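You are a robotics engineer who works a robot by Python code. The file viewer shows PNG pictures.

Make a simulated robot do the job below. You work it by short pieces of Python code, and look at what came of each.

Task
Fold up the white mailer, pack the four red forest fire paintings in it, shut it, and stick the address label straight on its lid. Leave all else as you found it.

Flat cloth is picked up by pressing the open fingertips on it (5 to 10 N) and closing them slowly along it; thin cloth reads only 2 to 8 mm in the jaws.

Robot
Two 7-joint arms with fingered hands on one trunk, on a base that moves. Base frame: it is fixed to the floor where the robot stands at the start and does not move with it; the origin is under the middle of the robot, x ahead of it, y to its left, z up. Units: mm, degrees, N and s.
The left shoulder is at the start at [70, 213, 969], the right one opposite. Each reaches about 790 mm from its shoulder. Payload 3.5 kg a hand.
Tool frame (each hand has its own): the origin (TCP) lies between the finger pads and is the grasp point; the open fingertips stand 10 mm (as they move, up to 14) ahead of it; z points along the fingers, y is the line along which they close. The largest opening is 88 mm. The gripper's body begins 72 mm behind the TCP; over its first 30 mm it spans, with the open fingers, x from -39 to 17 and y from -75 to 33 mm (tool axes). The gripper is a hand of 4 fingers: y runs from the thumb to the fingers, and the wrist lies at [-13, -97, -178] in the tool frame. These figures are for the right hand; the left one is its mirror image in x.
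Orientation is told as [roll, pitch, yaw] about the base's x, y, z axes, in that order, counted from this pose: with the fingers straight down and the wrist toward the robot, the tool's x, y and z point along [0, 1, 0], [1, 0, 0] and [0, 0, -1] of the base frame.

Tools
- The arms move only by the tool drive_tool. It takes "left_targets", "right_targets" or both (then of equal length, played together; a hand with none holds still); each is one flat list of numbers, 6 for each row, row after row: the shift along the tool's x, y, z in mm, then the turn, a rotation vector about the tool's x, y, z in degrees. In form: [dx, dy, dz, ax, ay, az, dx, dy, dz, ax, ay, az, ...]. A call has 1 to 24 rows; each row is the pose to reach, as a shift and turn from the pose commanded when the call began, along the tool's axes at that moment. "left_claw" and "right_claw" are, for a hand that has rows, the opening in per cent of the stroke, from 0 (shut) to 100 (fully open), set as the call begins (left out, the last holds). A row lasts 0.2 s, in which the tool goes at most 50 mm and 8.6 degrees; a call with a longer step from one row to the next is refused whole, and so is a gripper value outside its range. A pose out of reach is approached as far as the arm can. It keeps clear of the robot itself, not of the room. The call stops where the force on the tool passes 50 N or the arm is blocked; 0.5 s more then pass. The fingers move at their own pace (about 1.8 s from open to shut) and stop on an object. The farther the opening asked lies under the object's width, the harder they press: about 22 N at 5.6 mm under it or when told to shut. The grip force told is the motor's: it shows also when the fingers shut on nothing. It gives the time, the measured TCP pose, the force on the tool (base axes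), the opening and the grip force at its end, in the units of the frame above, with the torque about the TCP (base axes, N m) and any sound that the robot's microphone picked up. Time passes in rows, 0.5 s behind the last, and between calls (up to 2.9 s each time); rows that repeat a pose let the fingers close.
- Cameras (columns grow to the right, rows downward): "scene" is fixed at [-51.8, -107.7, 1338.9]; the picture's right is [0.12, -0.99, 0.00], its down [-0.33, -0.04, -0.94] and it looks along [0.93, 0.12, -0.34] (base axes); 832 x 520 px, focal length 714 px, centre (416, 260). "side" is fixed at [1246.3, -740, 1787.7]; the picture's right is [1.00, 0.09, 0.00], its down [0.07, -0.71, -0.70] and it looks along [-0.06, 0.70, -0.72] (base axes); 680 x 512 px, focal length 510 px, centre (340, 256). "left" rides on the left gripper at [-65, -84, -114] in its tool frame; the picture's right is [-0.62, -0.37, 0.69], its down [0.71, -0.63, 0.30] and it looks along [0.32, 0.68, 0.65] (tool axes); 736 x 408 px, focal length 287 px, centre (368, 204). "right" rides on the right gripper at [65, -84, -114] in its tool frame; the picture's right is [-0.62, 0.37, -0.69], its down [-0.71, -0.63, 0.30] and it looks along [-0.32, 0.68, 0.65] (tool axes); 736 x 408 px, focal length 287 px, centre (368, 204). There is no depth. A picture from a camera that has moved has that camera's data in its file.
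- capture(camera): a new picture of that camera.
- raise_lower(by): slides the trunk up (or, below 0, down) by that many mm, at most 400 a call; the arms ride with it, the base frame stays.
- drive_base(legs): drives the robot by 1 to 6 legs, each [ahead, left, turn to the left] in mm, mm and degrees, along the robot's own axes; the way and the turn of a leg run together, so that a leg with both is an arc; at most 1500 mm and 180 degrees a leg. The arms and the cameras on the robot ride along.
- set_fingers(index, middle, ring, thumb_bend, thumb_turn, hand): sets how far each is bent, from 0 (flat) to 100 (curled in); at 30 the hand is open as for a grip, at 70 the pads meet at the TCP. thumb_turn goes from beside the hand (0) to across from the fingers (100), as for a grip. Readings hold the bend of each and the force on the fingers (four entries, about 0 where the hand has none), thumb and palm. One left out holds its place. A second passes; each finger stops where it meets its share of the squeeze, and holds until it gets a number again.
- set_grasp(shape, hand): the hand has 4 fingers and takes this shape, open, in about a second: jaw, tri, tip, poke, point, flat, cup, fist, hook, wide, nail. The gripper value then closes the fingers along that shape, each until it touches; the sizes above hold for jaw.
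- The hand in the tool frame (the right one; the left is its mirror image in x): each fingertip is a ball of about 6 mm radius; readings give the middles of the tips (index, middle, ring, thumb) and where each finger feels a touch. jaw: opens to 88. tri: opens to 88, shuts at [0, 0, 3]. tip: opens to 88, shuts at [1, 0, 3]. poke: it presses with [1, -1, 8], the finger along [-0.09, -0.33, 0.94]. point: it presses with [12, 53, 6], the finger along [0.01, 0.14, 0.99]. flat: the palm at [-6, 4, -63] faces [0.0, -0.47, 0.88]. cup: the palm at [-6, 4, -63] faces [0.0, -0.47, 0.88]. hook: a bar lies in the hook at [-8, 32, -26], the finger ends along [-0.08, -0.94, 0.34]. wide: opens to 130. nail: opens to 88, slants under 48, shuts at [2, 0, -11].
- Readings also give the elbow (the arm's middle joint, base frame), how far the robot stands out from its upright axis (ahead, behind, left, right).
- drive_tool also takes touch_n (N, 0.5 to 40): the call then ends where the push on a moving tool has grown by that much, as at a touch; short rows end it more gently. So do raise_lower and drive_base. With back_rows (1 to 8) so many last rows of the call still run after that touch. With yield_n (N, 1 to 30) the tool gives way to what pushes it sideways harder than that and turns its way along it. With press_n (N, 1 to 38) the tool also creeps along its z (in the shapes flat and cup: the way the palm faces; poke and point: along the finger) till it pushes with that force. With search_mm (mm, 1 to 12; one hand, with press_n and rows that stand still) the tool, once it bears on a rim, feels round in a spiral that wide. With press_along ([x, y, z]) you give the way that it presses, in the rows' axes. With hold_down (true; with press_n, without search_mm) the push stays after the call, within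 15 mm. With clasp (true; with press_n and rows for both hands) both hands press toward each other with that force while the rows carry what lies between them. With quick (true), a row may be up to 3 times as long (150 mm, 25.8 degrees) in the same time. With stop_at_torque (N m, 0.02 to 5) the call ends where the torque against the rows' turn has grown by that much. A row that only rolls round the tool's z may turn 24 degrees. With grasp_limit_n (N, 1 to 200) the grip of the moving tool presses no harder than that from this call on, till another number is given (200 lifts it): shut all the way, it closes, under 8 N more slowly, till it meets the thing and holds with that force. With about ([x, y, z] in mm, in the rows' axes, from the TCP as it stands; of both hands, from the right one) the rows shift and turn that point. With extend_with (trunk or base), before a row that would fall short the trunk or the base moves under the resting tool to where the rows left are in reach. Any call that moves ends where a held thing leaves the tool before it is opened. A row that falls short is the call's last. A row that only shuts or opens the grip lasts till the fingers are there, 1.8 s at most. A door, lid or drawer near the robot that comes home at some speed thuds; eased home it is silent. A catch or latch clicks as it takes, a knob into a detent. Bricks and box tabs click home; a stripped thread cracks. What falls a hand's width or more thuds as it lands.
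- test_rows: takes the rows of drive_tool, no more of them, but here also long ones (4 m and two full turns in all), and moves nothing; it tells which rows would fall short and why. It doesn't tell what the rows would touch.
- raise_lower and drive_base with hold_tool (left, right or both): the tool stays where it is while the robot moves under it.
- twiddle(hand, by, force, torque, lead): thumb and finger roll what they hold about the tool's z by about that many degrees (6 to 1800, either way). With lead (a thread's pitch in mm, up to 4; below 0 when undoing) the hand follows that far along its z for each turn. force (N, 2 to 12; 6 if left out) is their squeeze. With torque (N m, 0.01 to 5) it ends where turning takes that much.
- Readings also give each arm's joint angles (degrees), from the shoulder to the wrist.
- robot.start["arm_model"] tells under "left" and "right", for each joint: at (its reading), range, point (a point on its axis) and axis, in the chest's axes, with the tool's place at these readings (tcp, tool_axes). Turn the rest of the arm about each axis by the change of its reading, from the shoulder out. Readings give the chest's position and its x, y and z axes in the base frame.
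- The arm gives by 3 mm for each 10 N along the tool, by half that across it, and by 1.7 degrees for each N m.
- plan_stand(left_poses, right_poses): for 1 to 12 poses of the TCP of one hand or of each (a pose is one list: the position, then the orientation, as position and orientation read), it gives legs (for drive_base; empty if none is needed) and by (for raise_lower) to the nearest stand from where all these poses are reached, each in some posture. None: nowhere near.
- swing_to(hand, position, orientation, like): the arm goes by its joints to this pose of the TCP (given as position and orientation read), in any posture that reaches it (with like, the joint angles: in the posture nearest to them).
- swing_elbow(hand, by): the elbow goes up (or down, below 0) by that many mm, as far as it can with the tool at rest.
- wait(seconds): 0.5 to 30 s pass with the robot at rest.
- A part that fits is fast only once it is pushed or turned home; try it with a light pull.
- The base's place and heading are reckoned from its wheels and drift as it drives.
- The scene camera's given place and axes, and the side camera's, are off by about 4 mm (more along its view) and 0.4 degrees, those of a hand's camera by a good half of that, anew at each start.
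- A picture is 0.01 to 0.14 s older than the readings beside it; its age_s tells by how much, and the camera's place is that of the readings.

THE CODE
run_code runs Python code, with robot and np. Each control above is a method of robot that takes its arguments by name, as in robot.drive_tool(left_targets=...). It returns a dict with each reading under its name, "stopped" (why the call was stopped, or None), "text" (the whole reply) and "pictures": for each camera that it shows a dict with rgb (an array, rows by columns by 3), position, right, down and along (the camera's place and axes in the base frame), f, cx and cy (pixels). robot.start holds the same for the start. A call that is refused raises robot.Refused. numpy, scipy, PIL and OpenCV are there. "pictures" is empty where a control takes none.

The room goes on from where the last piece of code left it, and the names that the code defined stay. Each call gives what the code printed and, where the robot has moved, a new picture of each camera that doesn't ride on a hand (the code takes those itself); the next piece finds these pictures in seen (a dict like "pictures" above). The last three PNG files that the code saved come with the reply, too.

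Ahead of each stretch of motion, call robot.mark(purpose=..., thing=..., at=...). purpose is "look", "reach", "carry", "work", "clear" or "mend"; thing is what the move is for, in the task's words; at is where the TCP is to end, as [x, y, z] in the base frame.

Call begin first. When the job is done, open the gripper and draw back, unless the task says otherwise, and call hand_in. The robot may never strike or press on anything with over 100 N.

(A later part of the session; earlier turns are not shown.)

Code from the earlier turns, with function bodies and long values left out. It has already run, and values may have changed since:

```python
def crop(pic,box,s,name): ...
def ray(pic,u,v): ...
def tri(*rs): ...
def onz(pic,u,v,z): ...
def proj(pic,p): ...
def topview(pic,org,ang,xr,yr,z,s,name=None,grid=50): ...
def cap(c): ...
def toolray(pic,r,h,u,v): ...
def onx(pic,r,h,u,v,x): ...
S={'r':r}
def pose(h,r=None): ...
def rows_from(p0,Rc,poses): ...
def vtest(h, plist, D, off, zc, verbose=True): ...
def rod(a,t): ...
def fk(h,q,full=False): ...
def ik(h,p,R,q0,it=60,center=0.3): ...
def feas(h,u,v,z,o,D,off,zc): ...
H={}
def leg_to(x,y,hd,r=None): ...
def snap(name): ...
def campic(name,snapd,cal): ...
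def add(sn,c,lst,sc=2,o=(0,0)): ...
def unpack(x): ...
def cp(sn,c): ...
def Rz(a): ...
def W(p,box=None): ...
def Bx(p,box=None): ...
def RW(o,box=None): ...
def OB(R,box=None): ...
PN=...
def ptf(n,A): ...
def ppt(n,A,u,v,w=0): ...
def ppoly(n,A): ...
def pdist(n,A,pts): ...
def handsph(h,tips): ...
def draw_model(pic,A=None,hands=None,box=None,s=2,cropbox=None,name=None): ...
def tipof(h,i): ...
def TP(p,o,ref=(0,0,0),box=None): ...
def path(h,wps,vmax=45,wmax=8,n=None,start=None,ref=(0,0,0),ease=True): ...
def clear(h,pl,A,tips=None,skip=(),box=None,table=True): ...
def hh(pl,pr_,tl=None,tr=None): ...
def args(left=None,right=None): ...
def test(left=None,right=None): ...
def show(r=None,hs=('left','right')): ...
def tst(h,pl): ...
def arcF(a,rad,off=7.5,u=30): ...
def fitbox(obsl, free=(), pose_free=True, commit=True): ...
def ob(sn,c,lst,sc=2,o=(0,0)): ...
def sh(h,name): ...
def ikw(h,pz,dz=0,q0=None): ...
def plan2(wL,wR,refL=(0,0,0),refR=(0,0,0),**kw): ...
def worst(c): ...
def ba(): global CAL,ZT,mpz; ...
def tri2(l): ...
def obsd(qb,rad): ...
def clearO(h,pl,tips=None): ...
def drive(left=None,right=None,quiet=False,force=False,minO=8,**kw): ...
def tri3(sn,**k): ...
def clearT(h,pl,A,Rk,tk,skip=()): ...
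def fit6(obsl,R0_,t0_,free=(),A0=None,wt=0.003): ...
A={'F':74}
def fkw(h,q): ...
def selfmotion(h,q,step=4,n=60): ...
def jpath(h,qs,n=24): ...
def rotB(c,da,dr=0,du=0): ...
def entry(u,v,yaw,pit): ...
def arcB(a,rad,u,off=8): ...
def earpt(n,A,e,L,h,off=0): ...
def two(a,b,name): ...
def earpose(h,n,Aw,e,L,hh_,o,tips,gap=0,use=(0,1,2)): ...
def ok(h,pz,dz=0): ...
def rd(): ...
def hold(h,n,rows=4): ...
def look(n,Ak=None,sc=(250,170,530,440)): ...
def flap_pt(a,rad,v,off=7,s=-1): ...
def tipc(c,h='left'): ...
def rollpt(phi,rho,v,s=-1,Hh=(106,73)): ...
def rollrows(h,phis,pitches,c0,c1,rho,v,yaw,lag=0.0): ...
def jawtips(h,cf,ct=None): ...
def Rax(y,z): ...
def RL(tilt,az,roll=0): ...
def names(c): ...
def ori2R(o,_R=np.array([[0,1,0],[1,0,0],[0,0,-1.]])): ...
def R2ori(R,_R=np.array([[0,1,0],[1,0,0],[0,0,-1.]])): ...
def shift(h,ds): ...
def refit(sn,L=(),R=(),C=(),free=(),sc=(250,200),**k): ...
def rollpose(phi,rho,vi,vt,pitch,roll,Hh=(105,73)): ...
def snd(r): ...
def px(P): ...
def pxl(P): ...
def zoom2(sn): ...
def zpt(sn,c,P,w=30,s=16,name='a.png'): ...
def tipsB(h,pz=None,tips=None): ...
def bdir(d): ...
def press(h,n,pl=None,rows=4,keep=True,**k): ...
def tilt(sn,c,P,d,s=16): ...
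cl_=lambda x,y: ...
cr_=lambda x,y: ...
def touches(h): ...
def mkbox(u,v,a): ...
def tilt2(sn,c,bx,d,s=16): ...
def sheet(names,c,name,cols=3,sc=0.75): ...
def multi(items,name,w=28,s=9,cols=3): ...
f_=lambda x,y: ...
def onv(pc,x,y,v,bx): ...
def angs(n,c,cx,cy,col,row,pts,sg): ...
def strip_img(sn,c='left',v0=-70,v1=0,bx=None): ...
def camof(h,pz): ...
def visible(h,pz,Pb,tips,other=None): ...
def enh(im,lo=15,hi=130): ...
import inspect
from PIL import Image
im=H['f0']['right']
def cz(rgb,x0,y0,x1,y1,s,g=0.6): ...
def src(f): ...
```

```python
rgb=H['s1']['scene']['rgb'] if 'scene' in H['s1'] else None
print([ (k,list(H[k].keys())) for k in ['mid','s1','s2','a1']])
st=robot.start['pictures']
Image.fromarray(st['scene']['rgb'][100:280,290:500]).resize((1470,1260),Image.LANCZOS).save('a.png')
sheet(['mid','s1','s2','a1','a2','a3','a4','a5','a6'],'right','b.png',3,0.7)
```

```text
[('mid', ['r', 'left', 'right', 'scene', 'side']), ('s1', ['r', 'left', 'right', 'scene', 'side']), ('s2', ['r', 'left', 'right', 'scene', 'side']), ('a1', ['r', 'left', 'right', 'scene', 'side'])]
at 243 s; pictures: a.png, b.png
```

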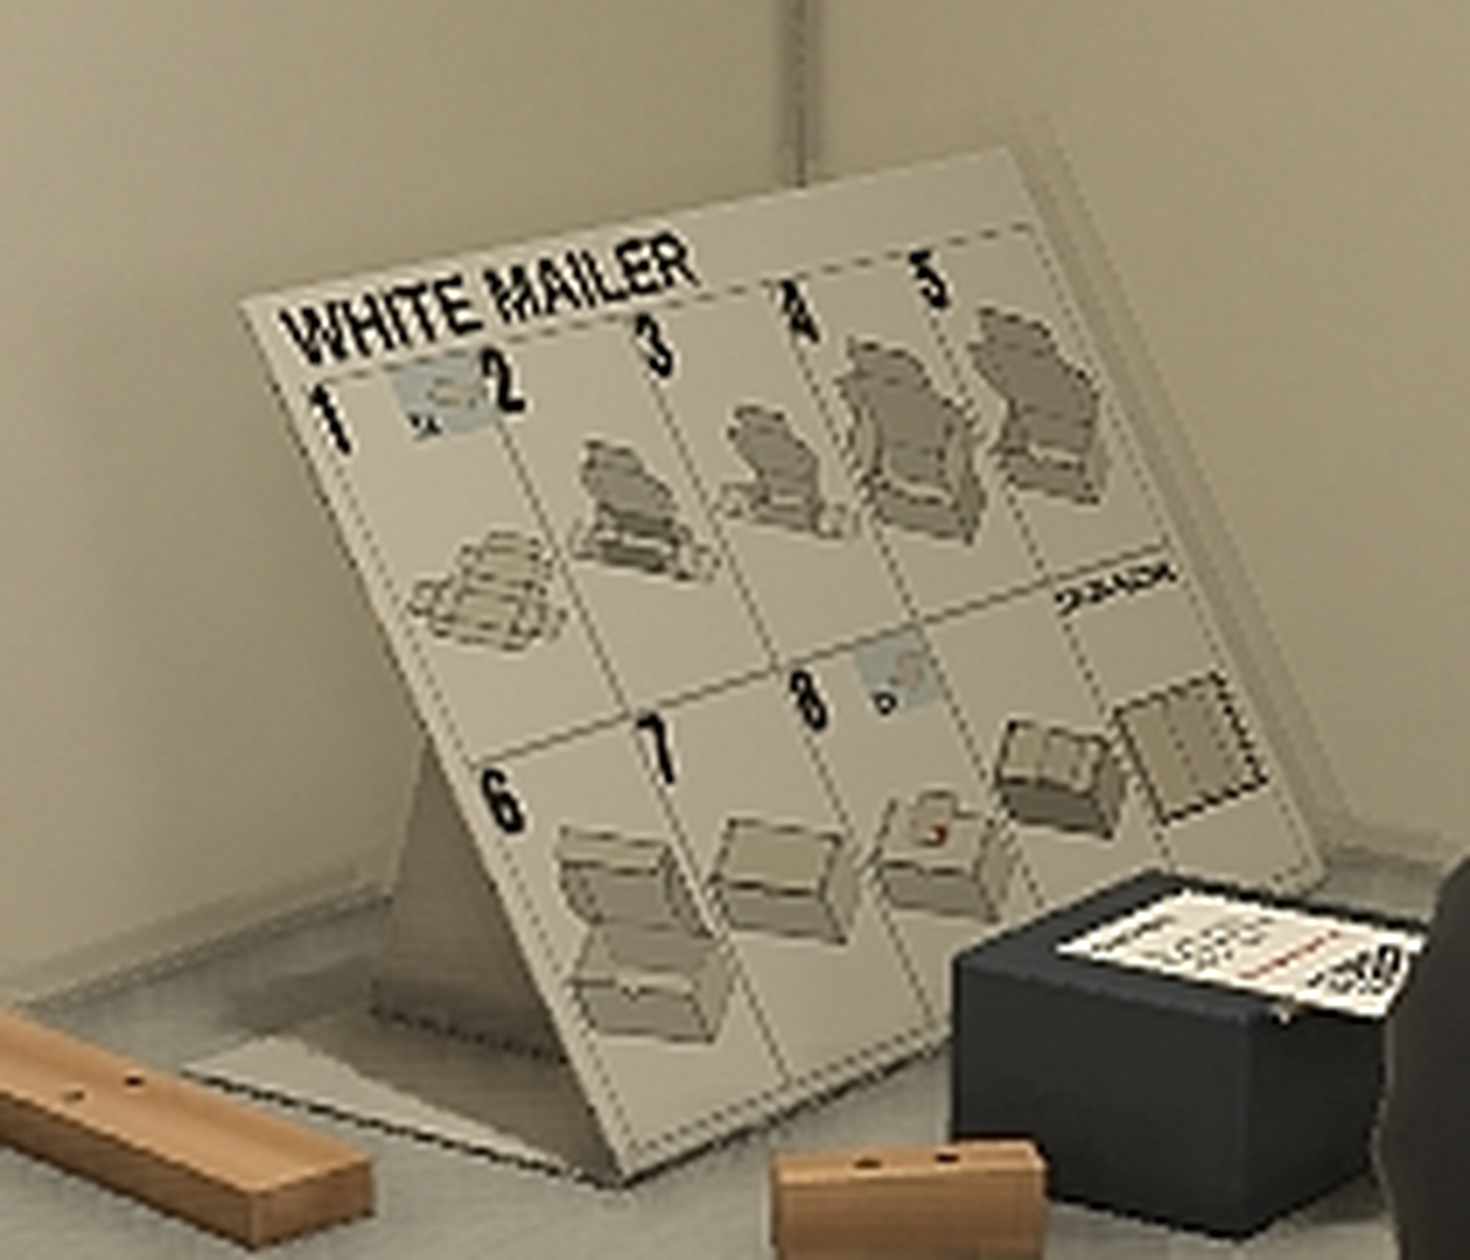

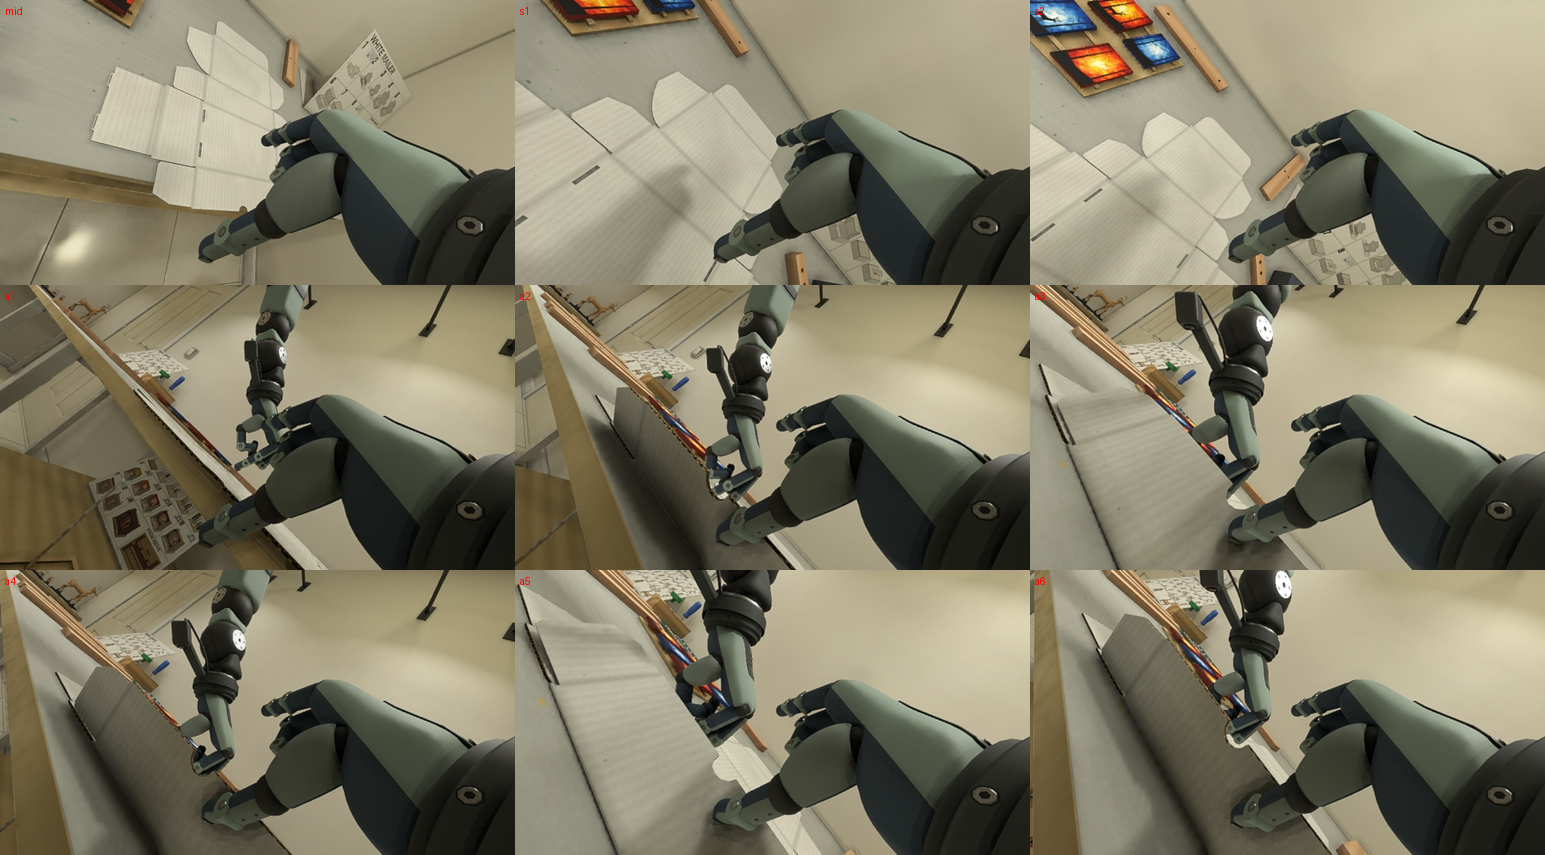

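```python
def cz(rgb,x0,y0,x1,y1,s,g=1,norm=False):
    c=rgb[y0:y1,x0:x1].astype(float)
    if norm:
        lo,hi=np.percentile(c,0.5),np.percentile(c,99); c=np.clip((c-lo)/(hi-lo),0,1)**g*255
    return Image.fromarray(c.astype(np.uint8)).resize(((x1-x0)*s,(y1-y0)*s),Image.BICUBIC)
cz(H['s1']['right']['rgb'],60,215,150,285,12).save('a.png')
cz(H['mid']['right']['rgb'],115,85,215,215,8).save('b.png')
sheet(['e%d'%i for i in range(7,27)],'right','c.png',4,0.55)
```

```text
at 243 s; pictures: a.png, b.png, c.png
```

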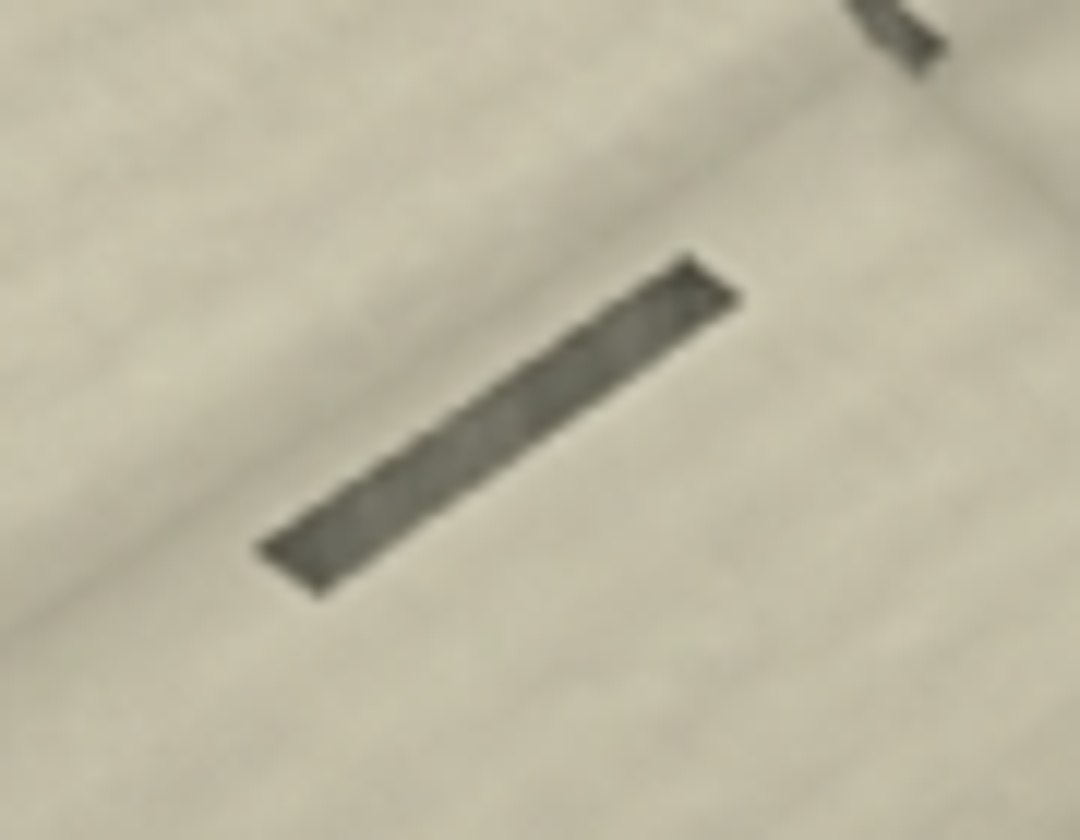

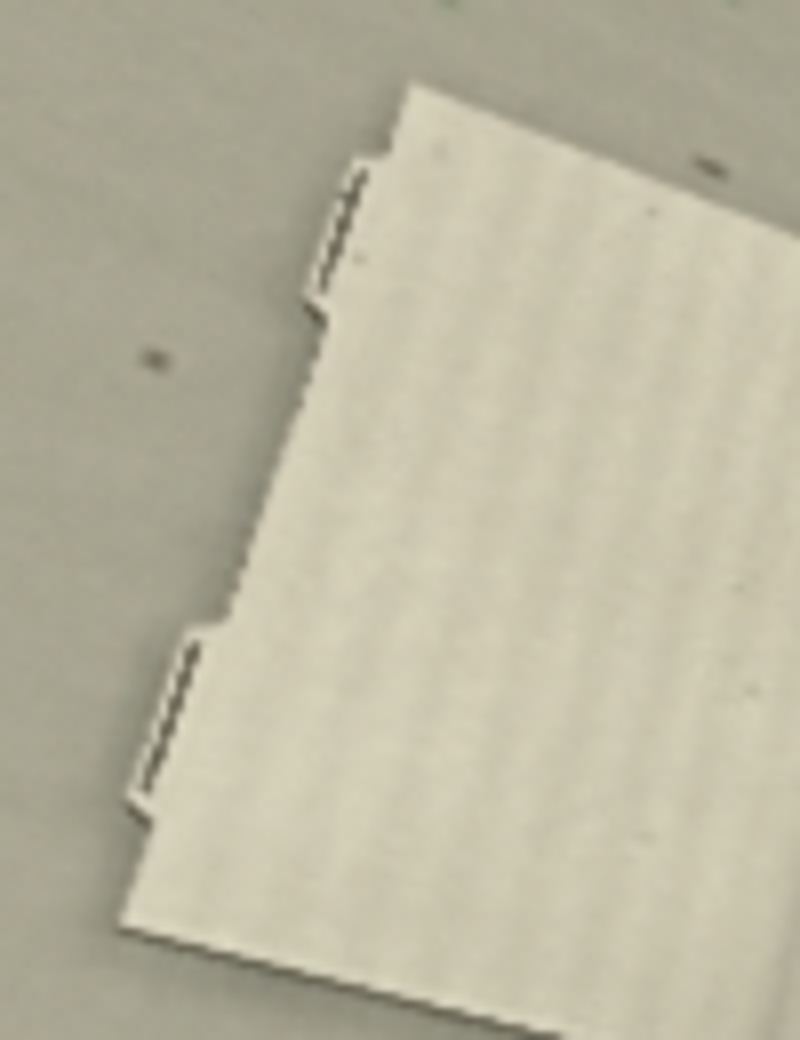

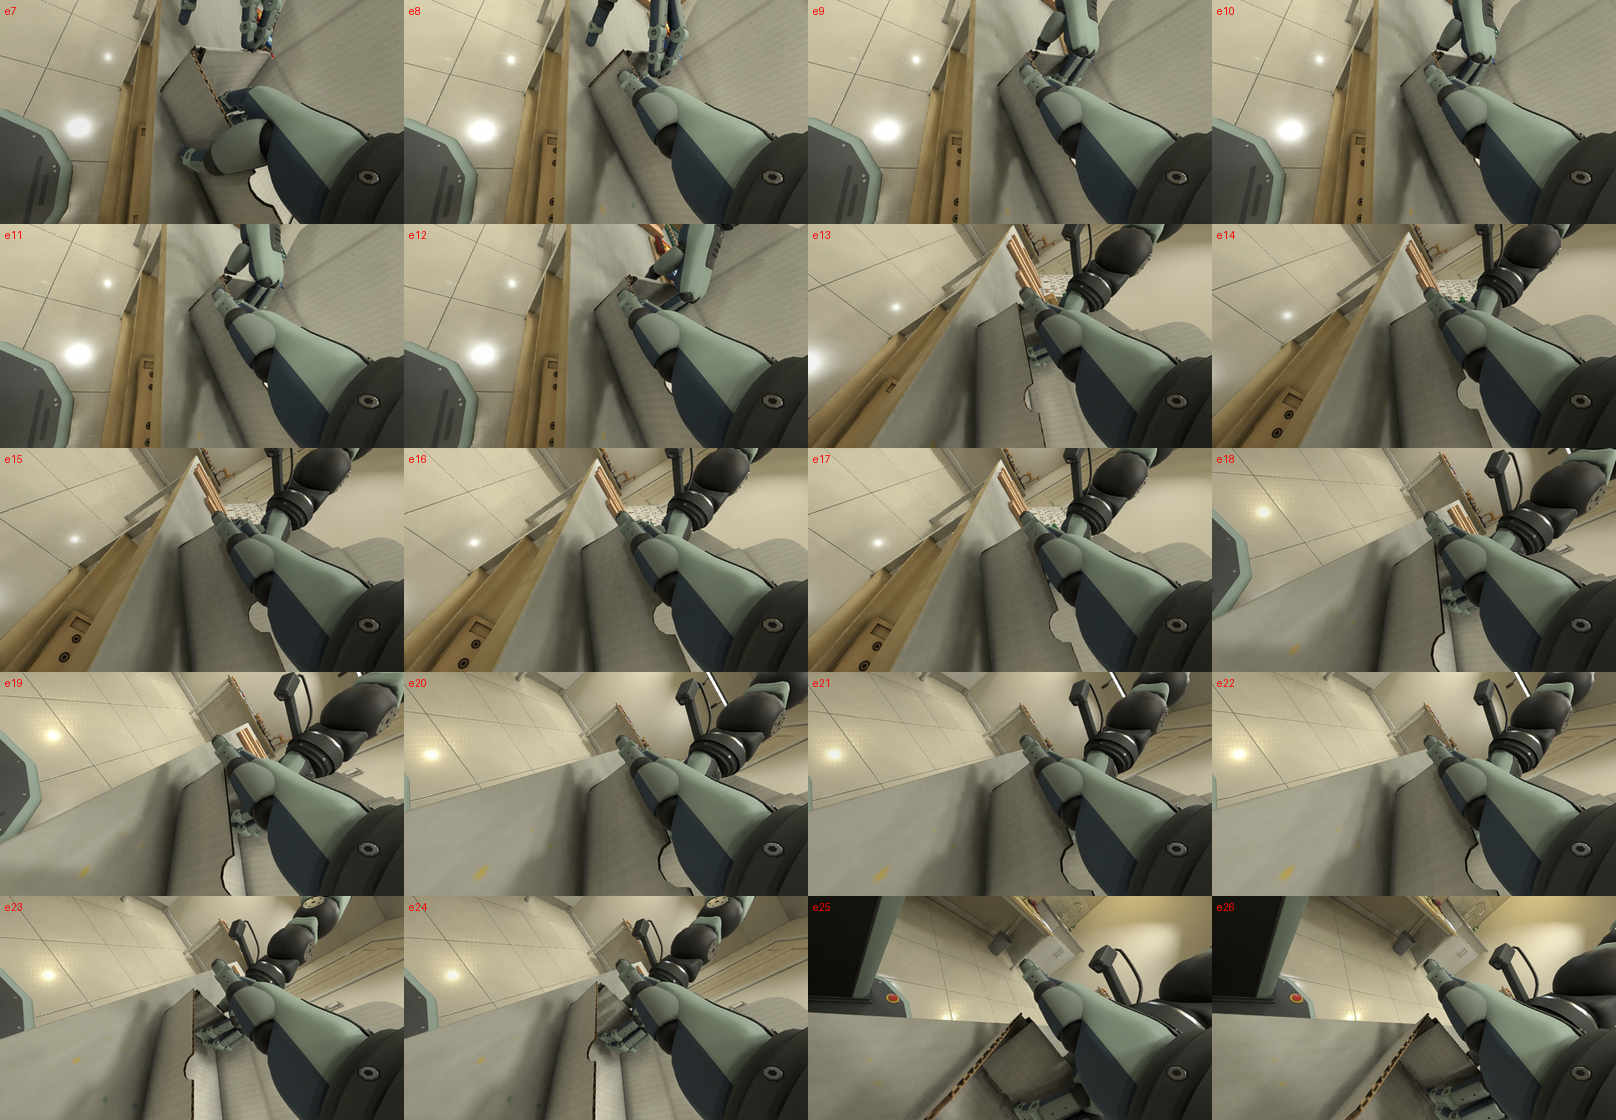

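```python
robot.mark(purpose='work',thing='white mailer: press the left wall down so that its tabs go in the slots',at=[round(float(x)) for x in W([-106,2,14])])
r=press('left',30,rows=6,keep=True)
show(hs=('left',)); print(snd(r)); print(r['left_touch'],r['left_fingertips'])
snap('f1')
a=cz(H['f0']['right']['rgb'],330,285,400,365,10,0.6,True);b=cz(H['f1']['right']['rgb'],330,285,400,365,10,0.6,True)
o=Image.new('RGB',(1400,800));o.paste(a,(0,0));o.paste(b,(700,0));o.save('a.png')
a=cz(H['f0']['right']['rgb'],370,200,440,280,10,0.6,True);b=cz(H['f1']['right']['rgb'],370,200,440,280,10,0.6,True)
o=Image.new('RGB',(1400,800));o.paste(a,(0,0));o.paste(b,(700,0));o.save('b.png')
Image.fromarray(H['f1']['right']['rgb']).resize((1472,816),Image.LANCZOS).save('c.png')
```

```text
t 244.3 stopped None {}
left tcp [-104.4    1.7   13.7] ori [  0.   -0.5 -89.8] F [-6.5 -2.9 27.5] w 12.7 ff [10.9, 5.5, 0.5, 0.0, 23.6, 0.0] 
   idx [-96.4  -3.7  11.2] th [-112.5    1.5   13.2] q [  82   38   46   97    4    5 -103]
{'left_mean force': [-4.9, -0.78, 18.3], 'left_still pressing with': 30, 'left_touch': [[-5.9, 4.8, 1.9], [9.4, 4.7, 1.2], [23.7, 4.2, -0.5], [-0.6, -3.9, 1.4]], 'right_mean force': [0.31, 0.14, -0.1], "left joints allow a turn about the tool's z of": [130.0, -80.0], 'stops so far': 1}
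SOUND: []
None
[[-5.9, 4.8, 1.9], [9.4, 4.7, 1.2], [23.7, 4.2, -0.5], [-0.6, -3.9, 1.4]] [[-5.5, 7.9, 2.5], [9.5, 8.5, 0.5], [23.4, 8.6, -1.6], [-0.2, -8.1, 0.4]]
at 244 s; pictures: scene, side, a.png, b.png, c.png
```

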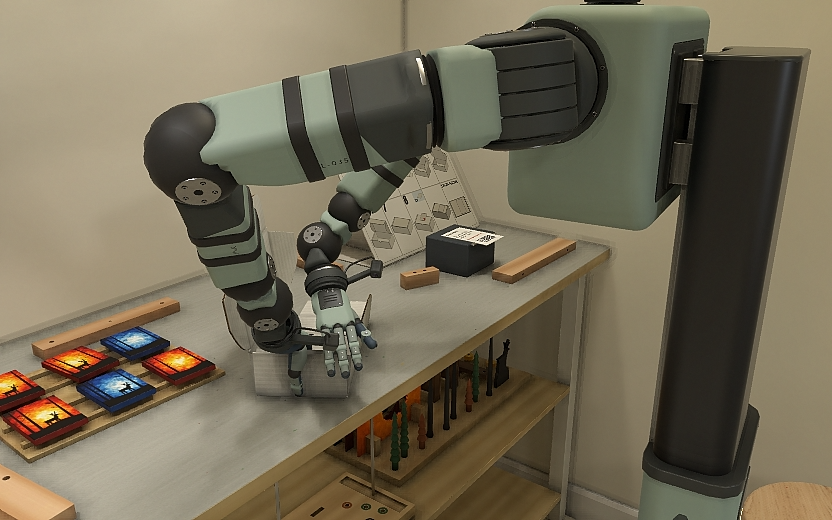

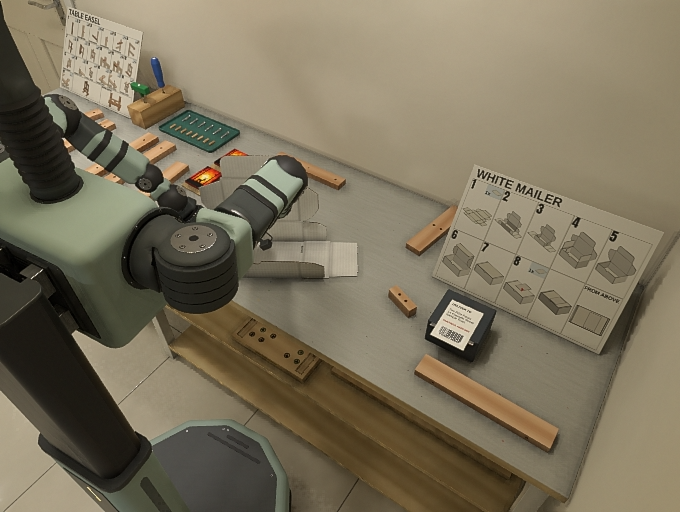

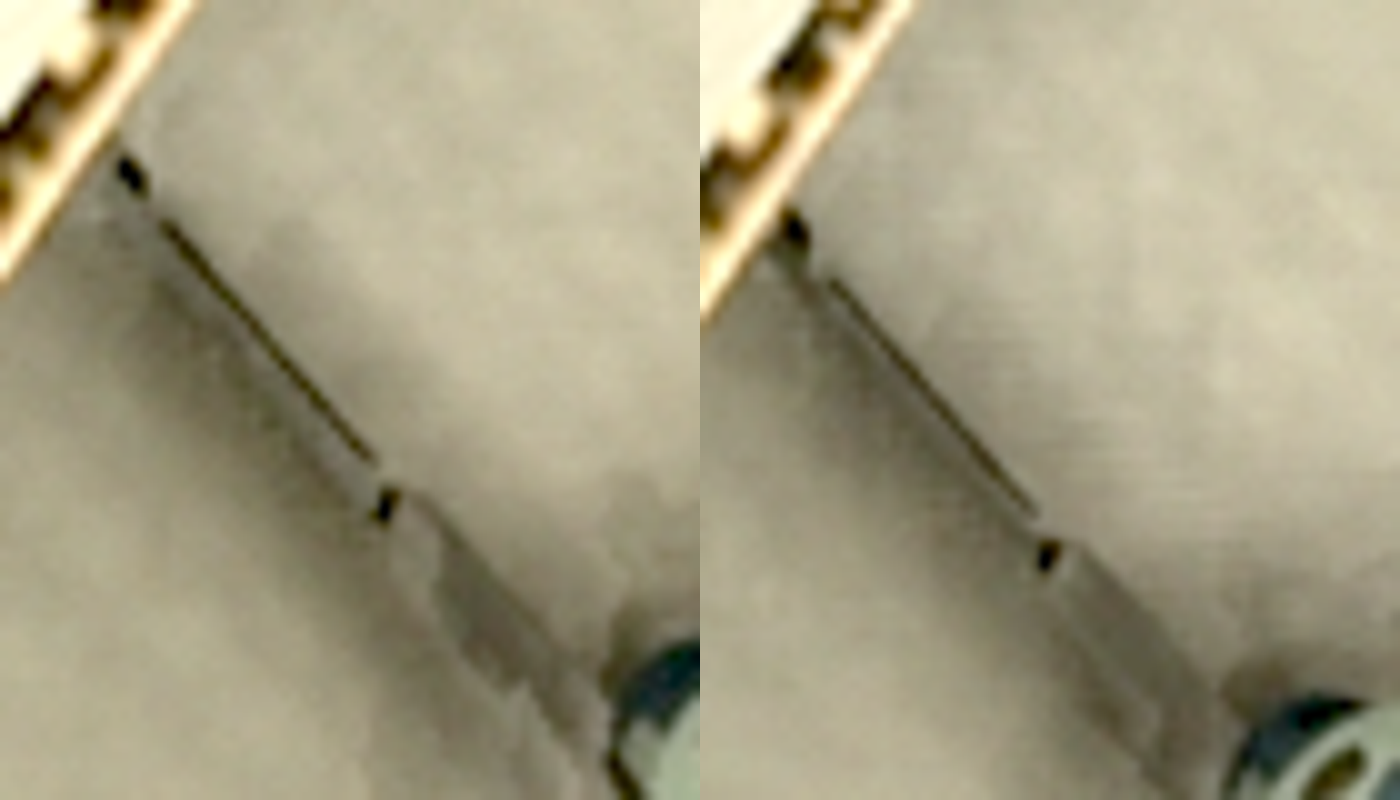

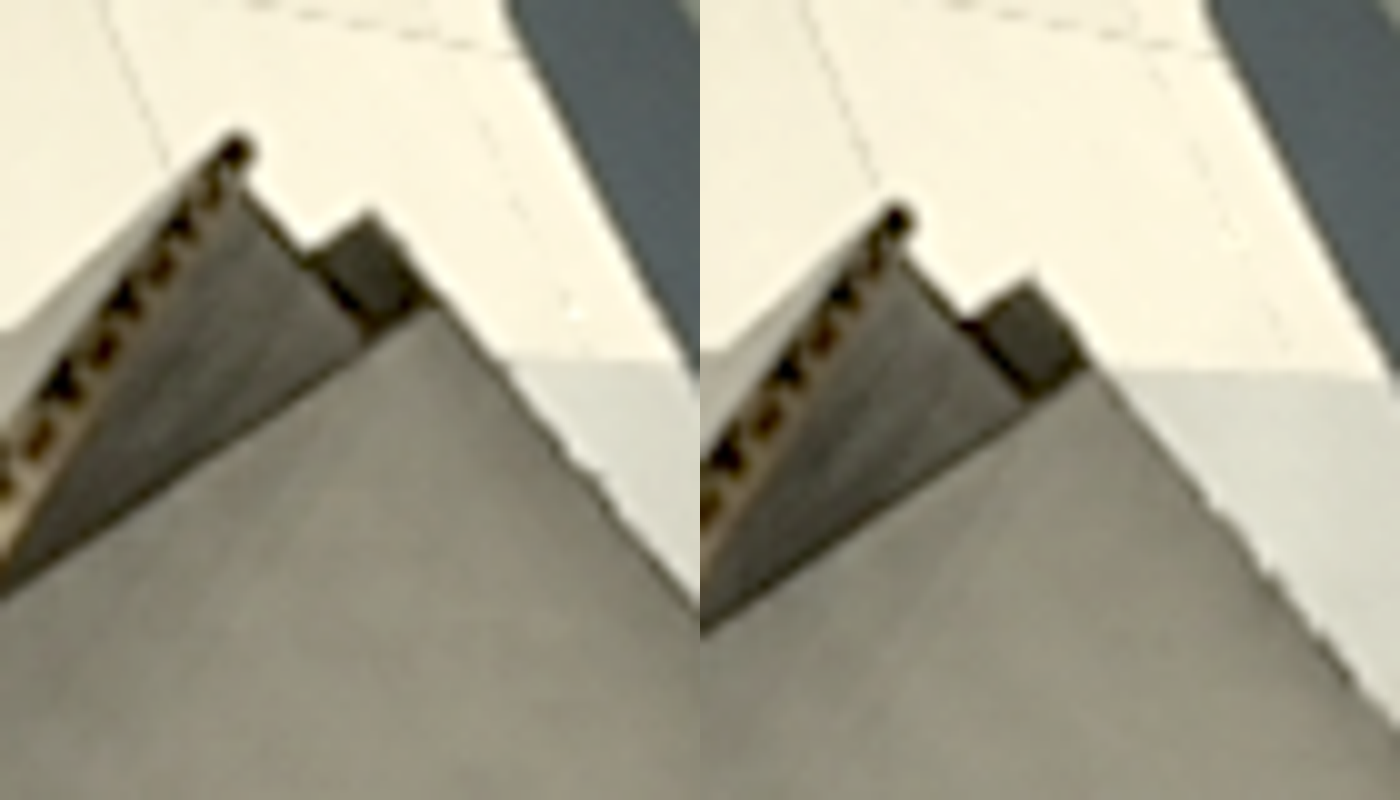

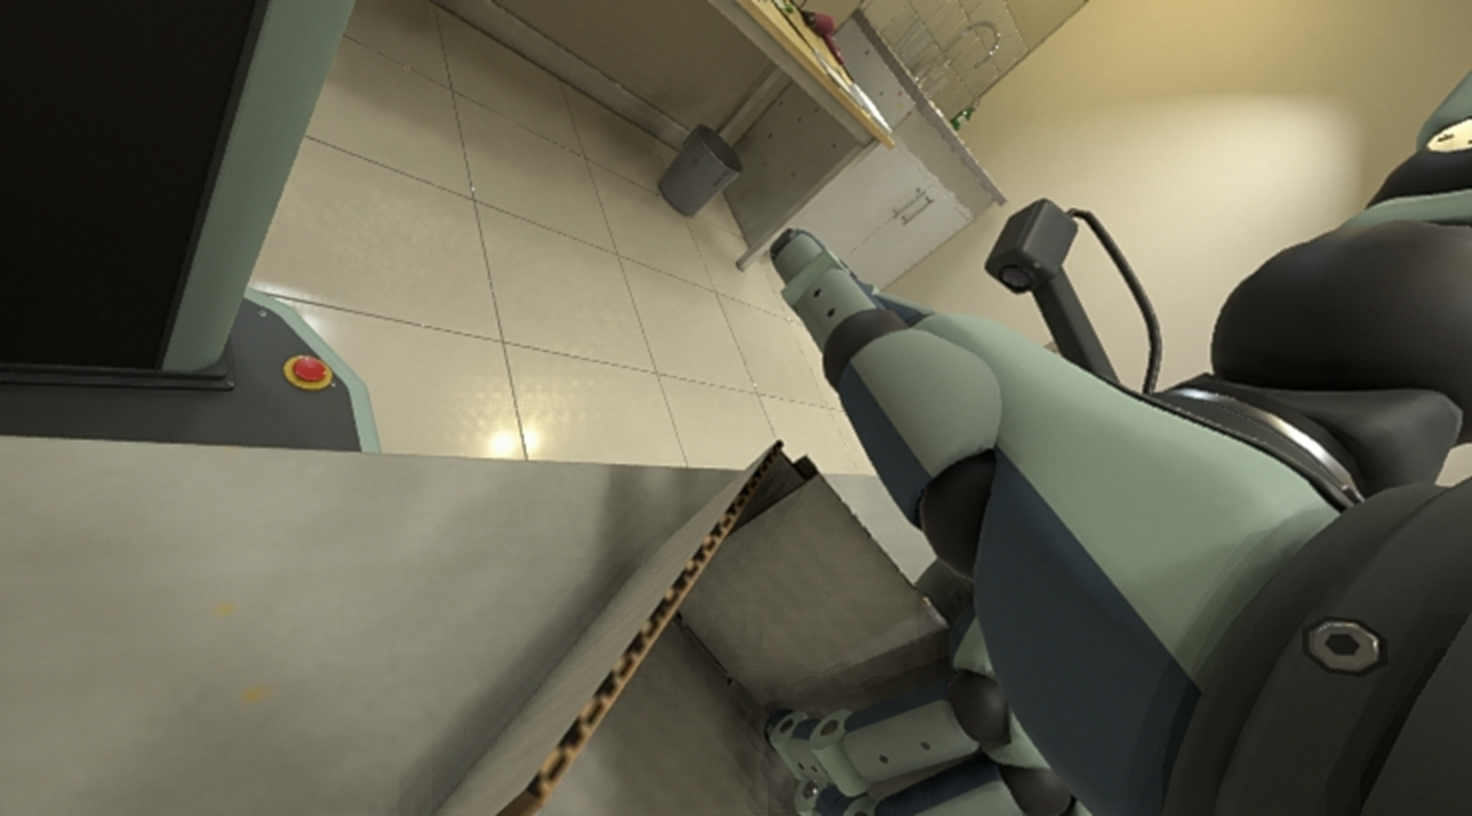

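```python
def tile(items,name,cols=2):
    w=max(i.width for i in items);h=max(i.height for i in items)
    o=Image.new('RGB',(w*cols,h*((len(items)+cols-1)//cols)))
    for k,i in enumerate(items):o.paste(i,(k%cols*w,k//cols*h))
    o.save(name)
tile([cz(H[n]['right']['rgb'],370,200,500,330,6,1) for n in ['e25','e26','f0','f1']],'a.png')
tile([cz(H[n]['right']['rgb'],325,140,425,240,8,1) for n in ['e23','e24']],'b.png')
tile([cz(H[n]['right']['rgb'],320,280,420,380,8,0.6,True) for n in ['e25','e26']],'c.png')
for n in ['e23','e24','e25','e26']:
    r=H[n]['r'];print(n,r['clock'],Bx(H[n]['right']['position']),r['left_width'],r.get('left_touch'),r['left_finger forces'])
```

```text
e23 236.2 [  77.9 -168.2  155.4] 4.8 [[-7.1, 7.5, 2.6], [8.5, 6.1, 2.6], [23.0, 5.6, -1.1], [-1.5, -0.9, 2.1]] [15.1, 5.6, 1.6, 0.0, 22.2, 0.0]
e24 239.4 [  77.9 -168.1  155.2] 27.1 [[-5.1, 14.4, 4.8], None, None, [0.1, -14.4, 1.8]] [0.6, 0.1, 0.0, 0.0, 0.4, 0.1]
e25 241.2 [ 26.5 -92.3 141.8] 27.1 [[-4.5, 14.6, 4.1], None, None, [1.1, -14.2, 2.2]] [0.4, 0.3, 0.1, 0.1, 0.8, 0.0]
e26 242.8 [ 26.4 -93.  141.2] 13.0 [[-5.6, 6.8, 1.8], [9.1, 7.1, 2.3], [22.1, 5.0, -1.5], [0.4, -2.8, 0.0]] [10.3, 4.7, 1.1, 0.1, 15.9, 0.0]
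at 244 s; pictures: a.png, b.png, c.png
```

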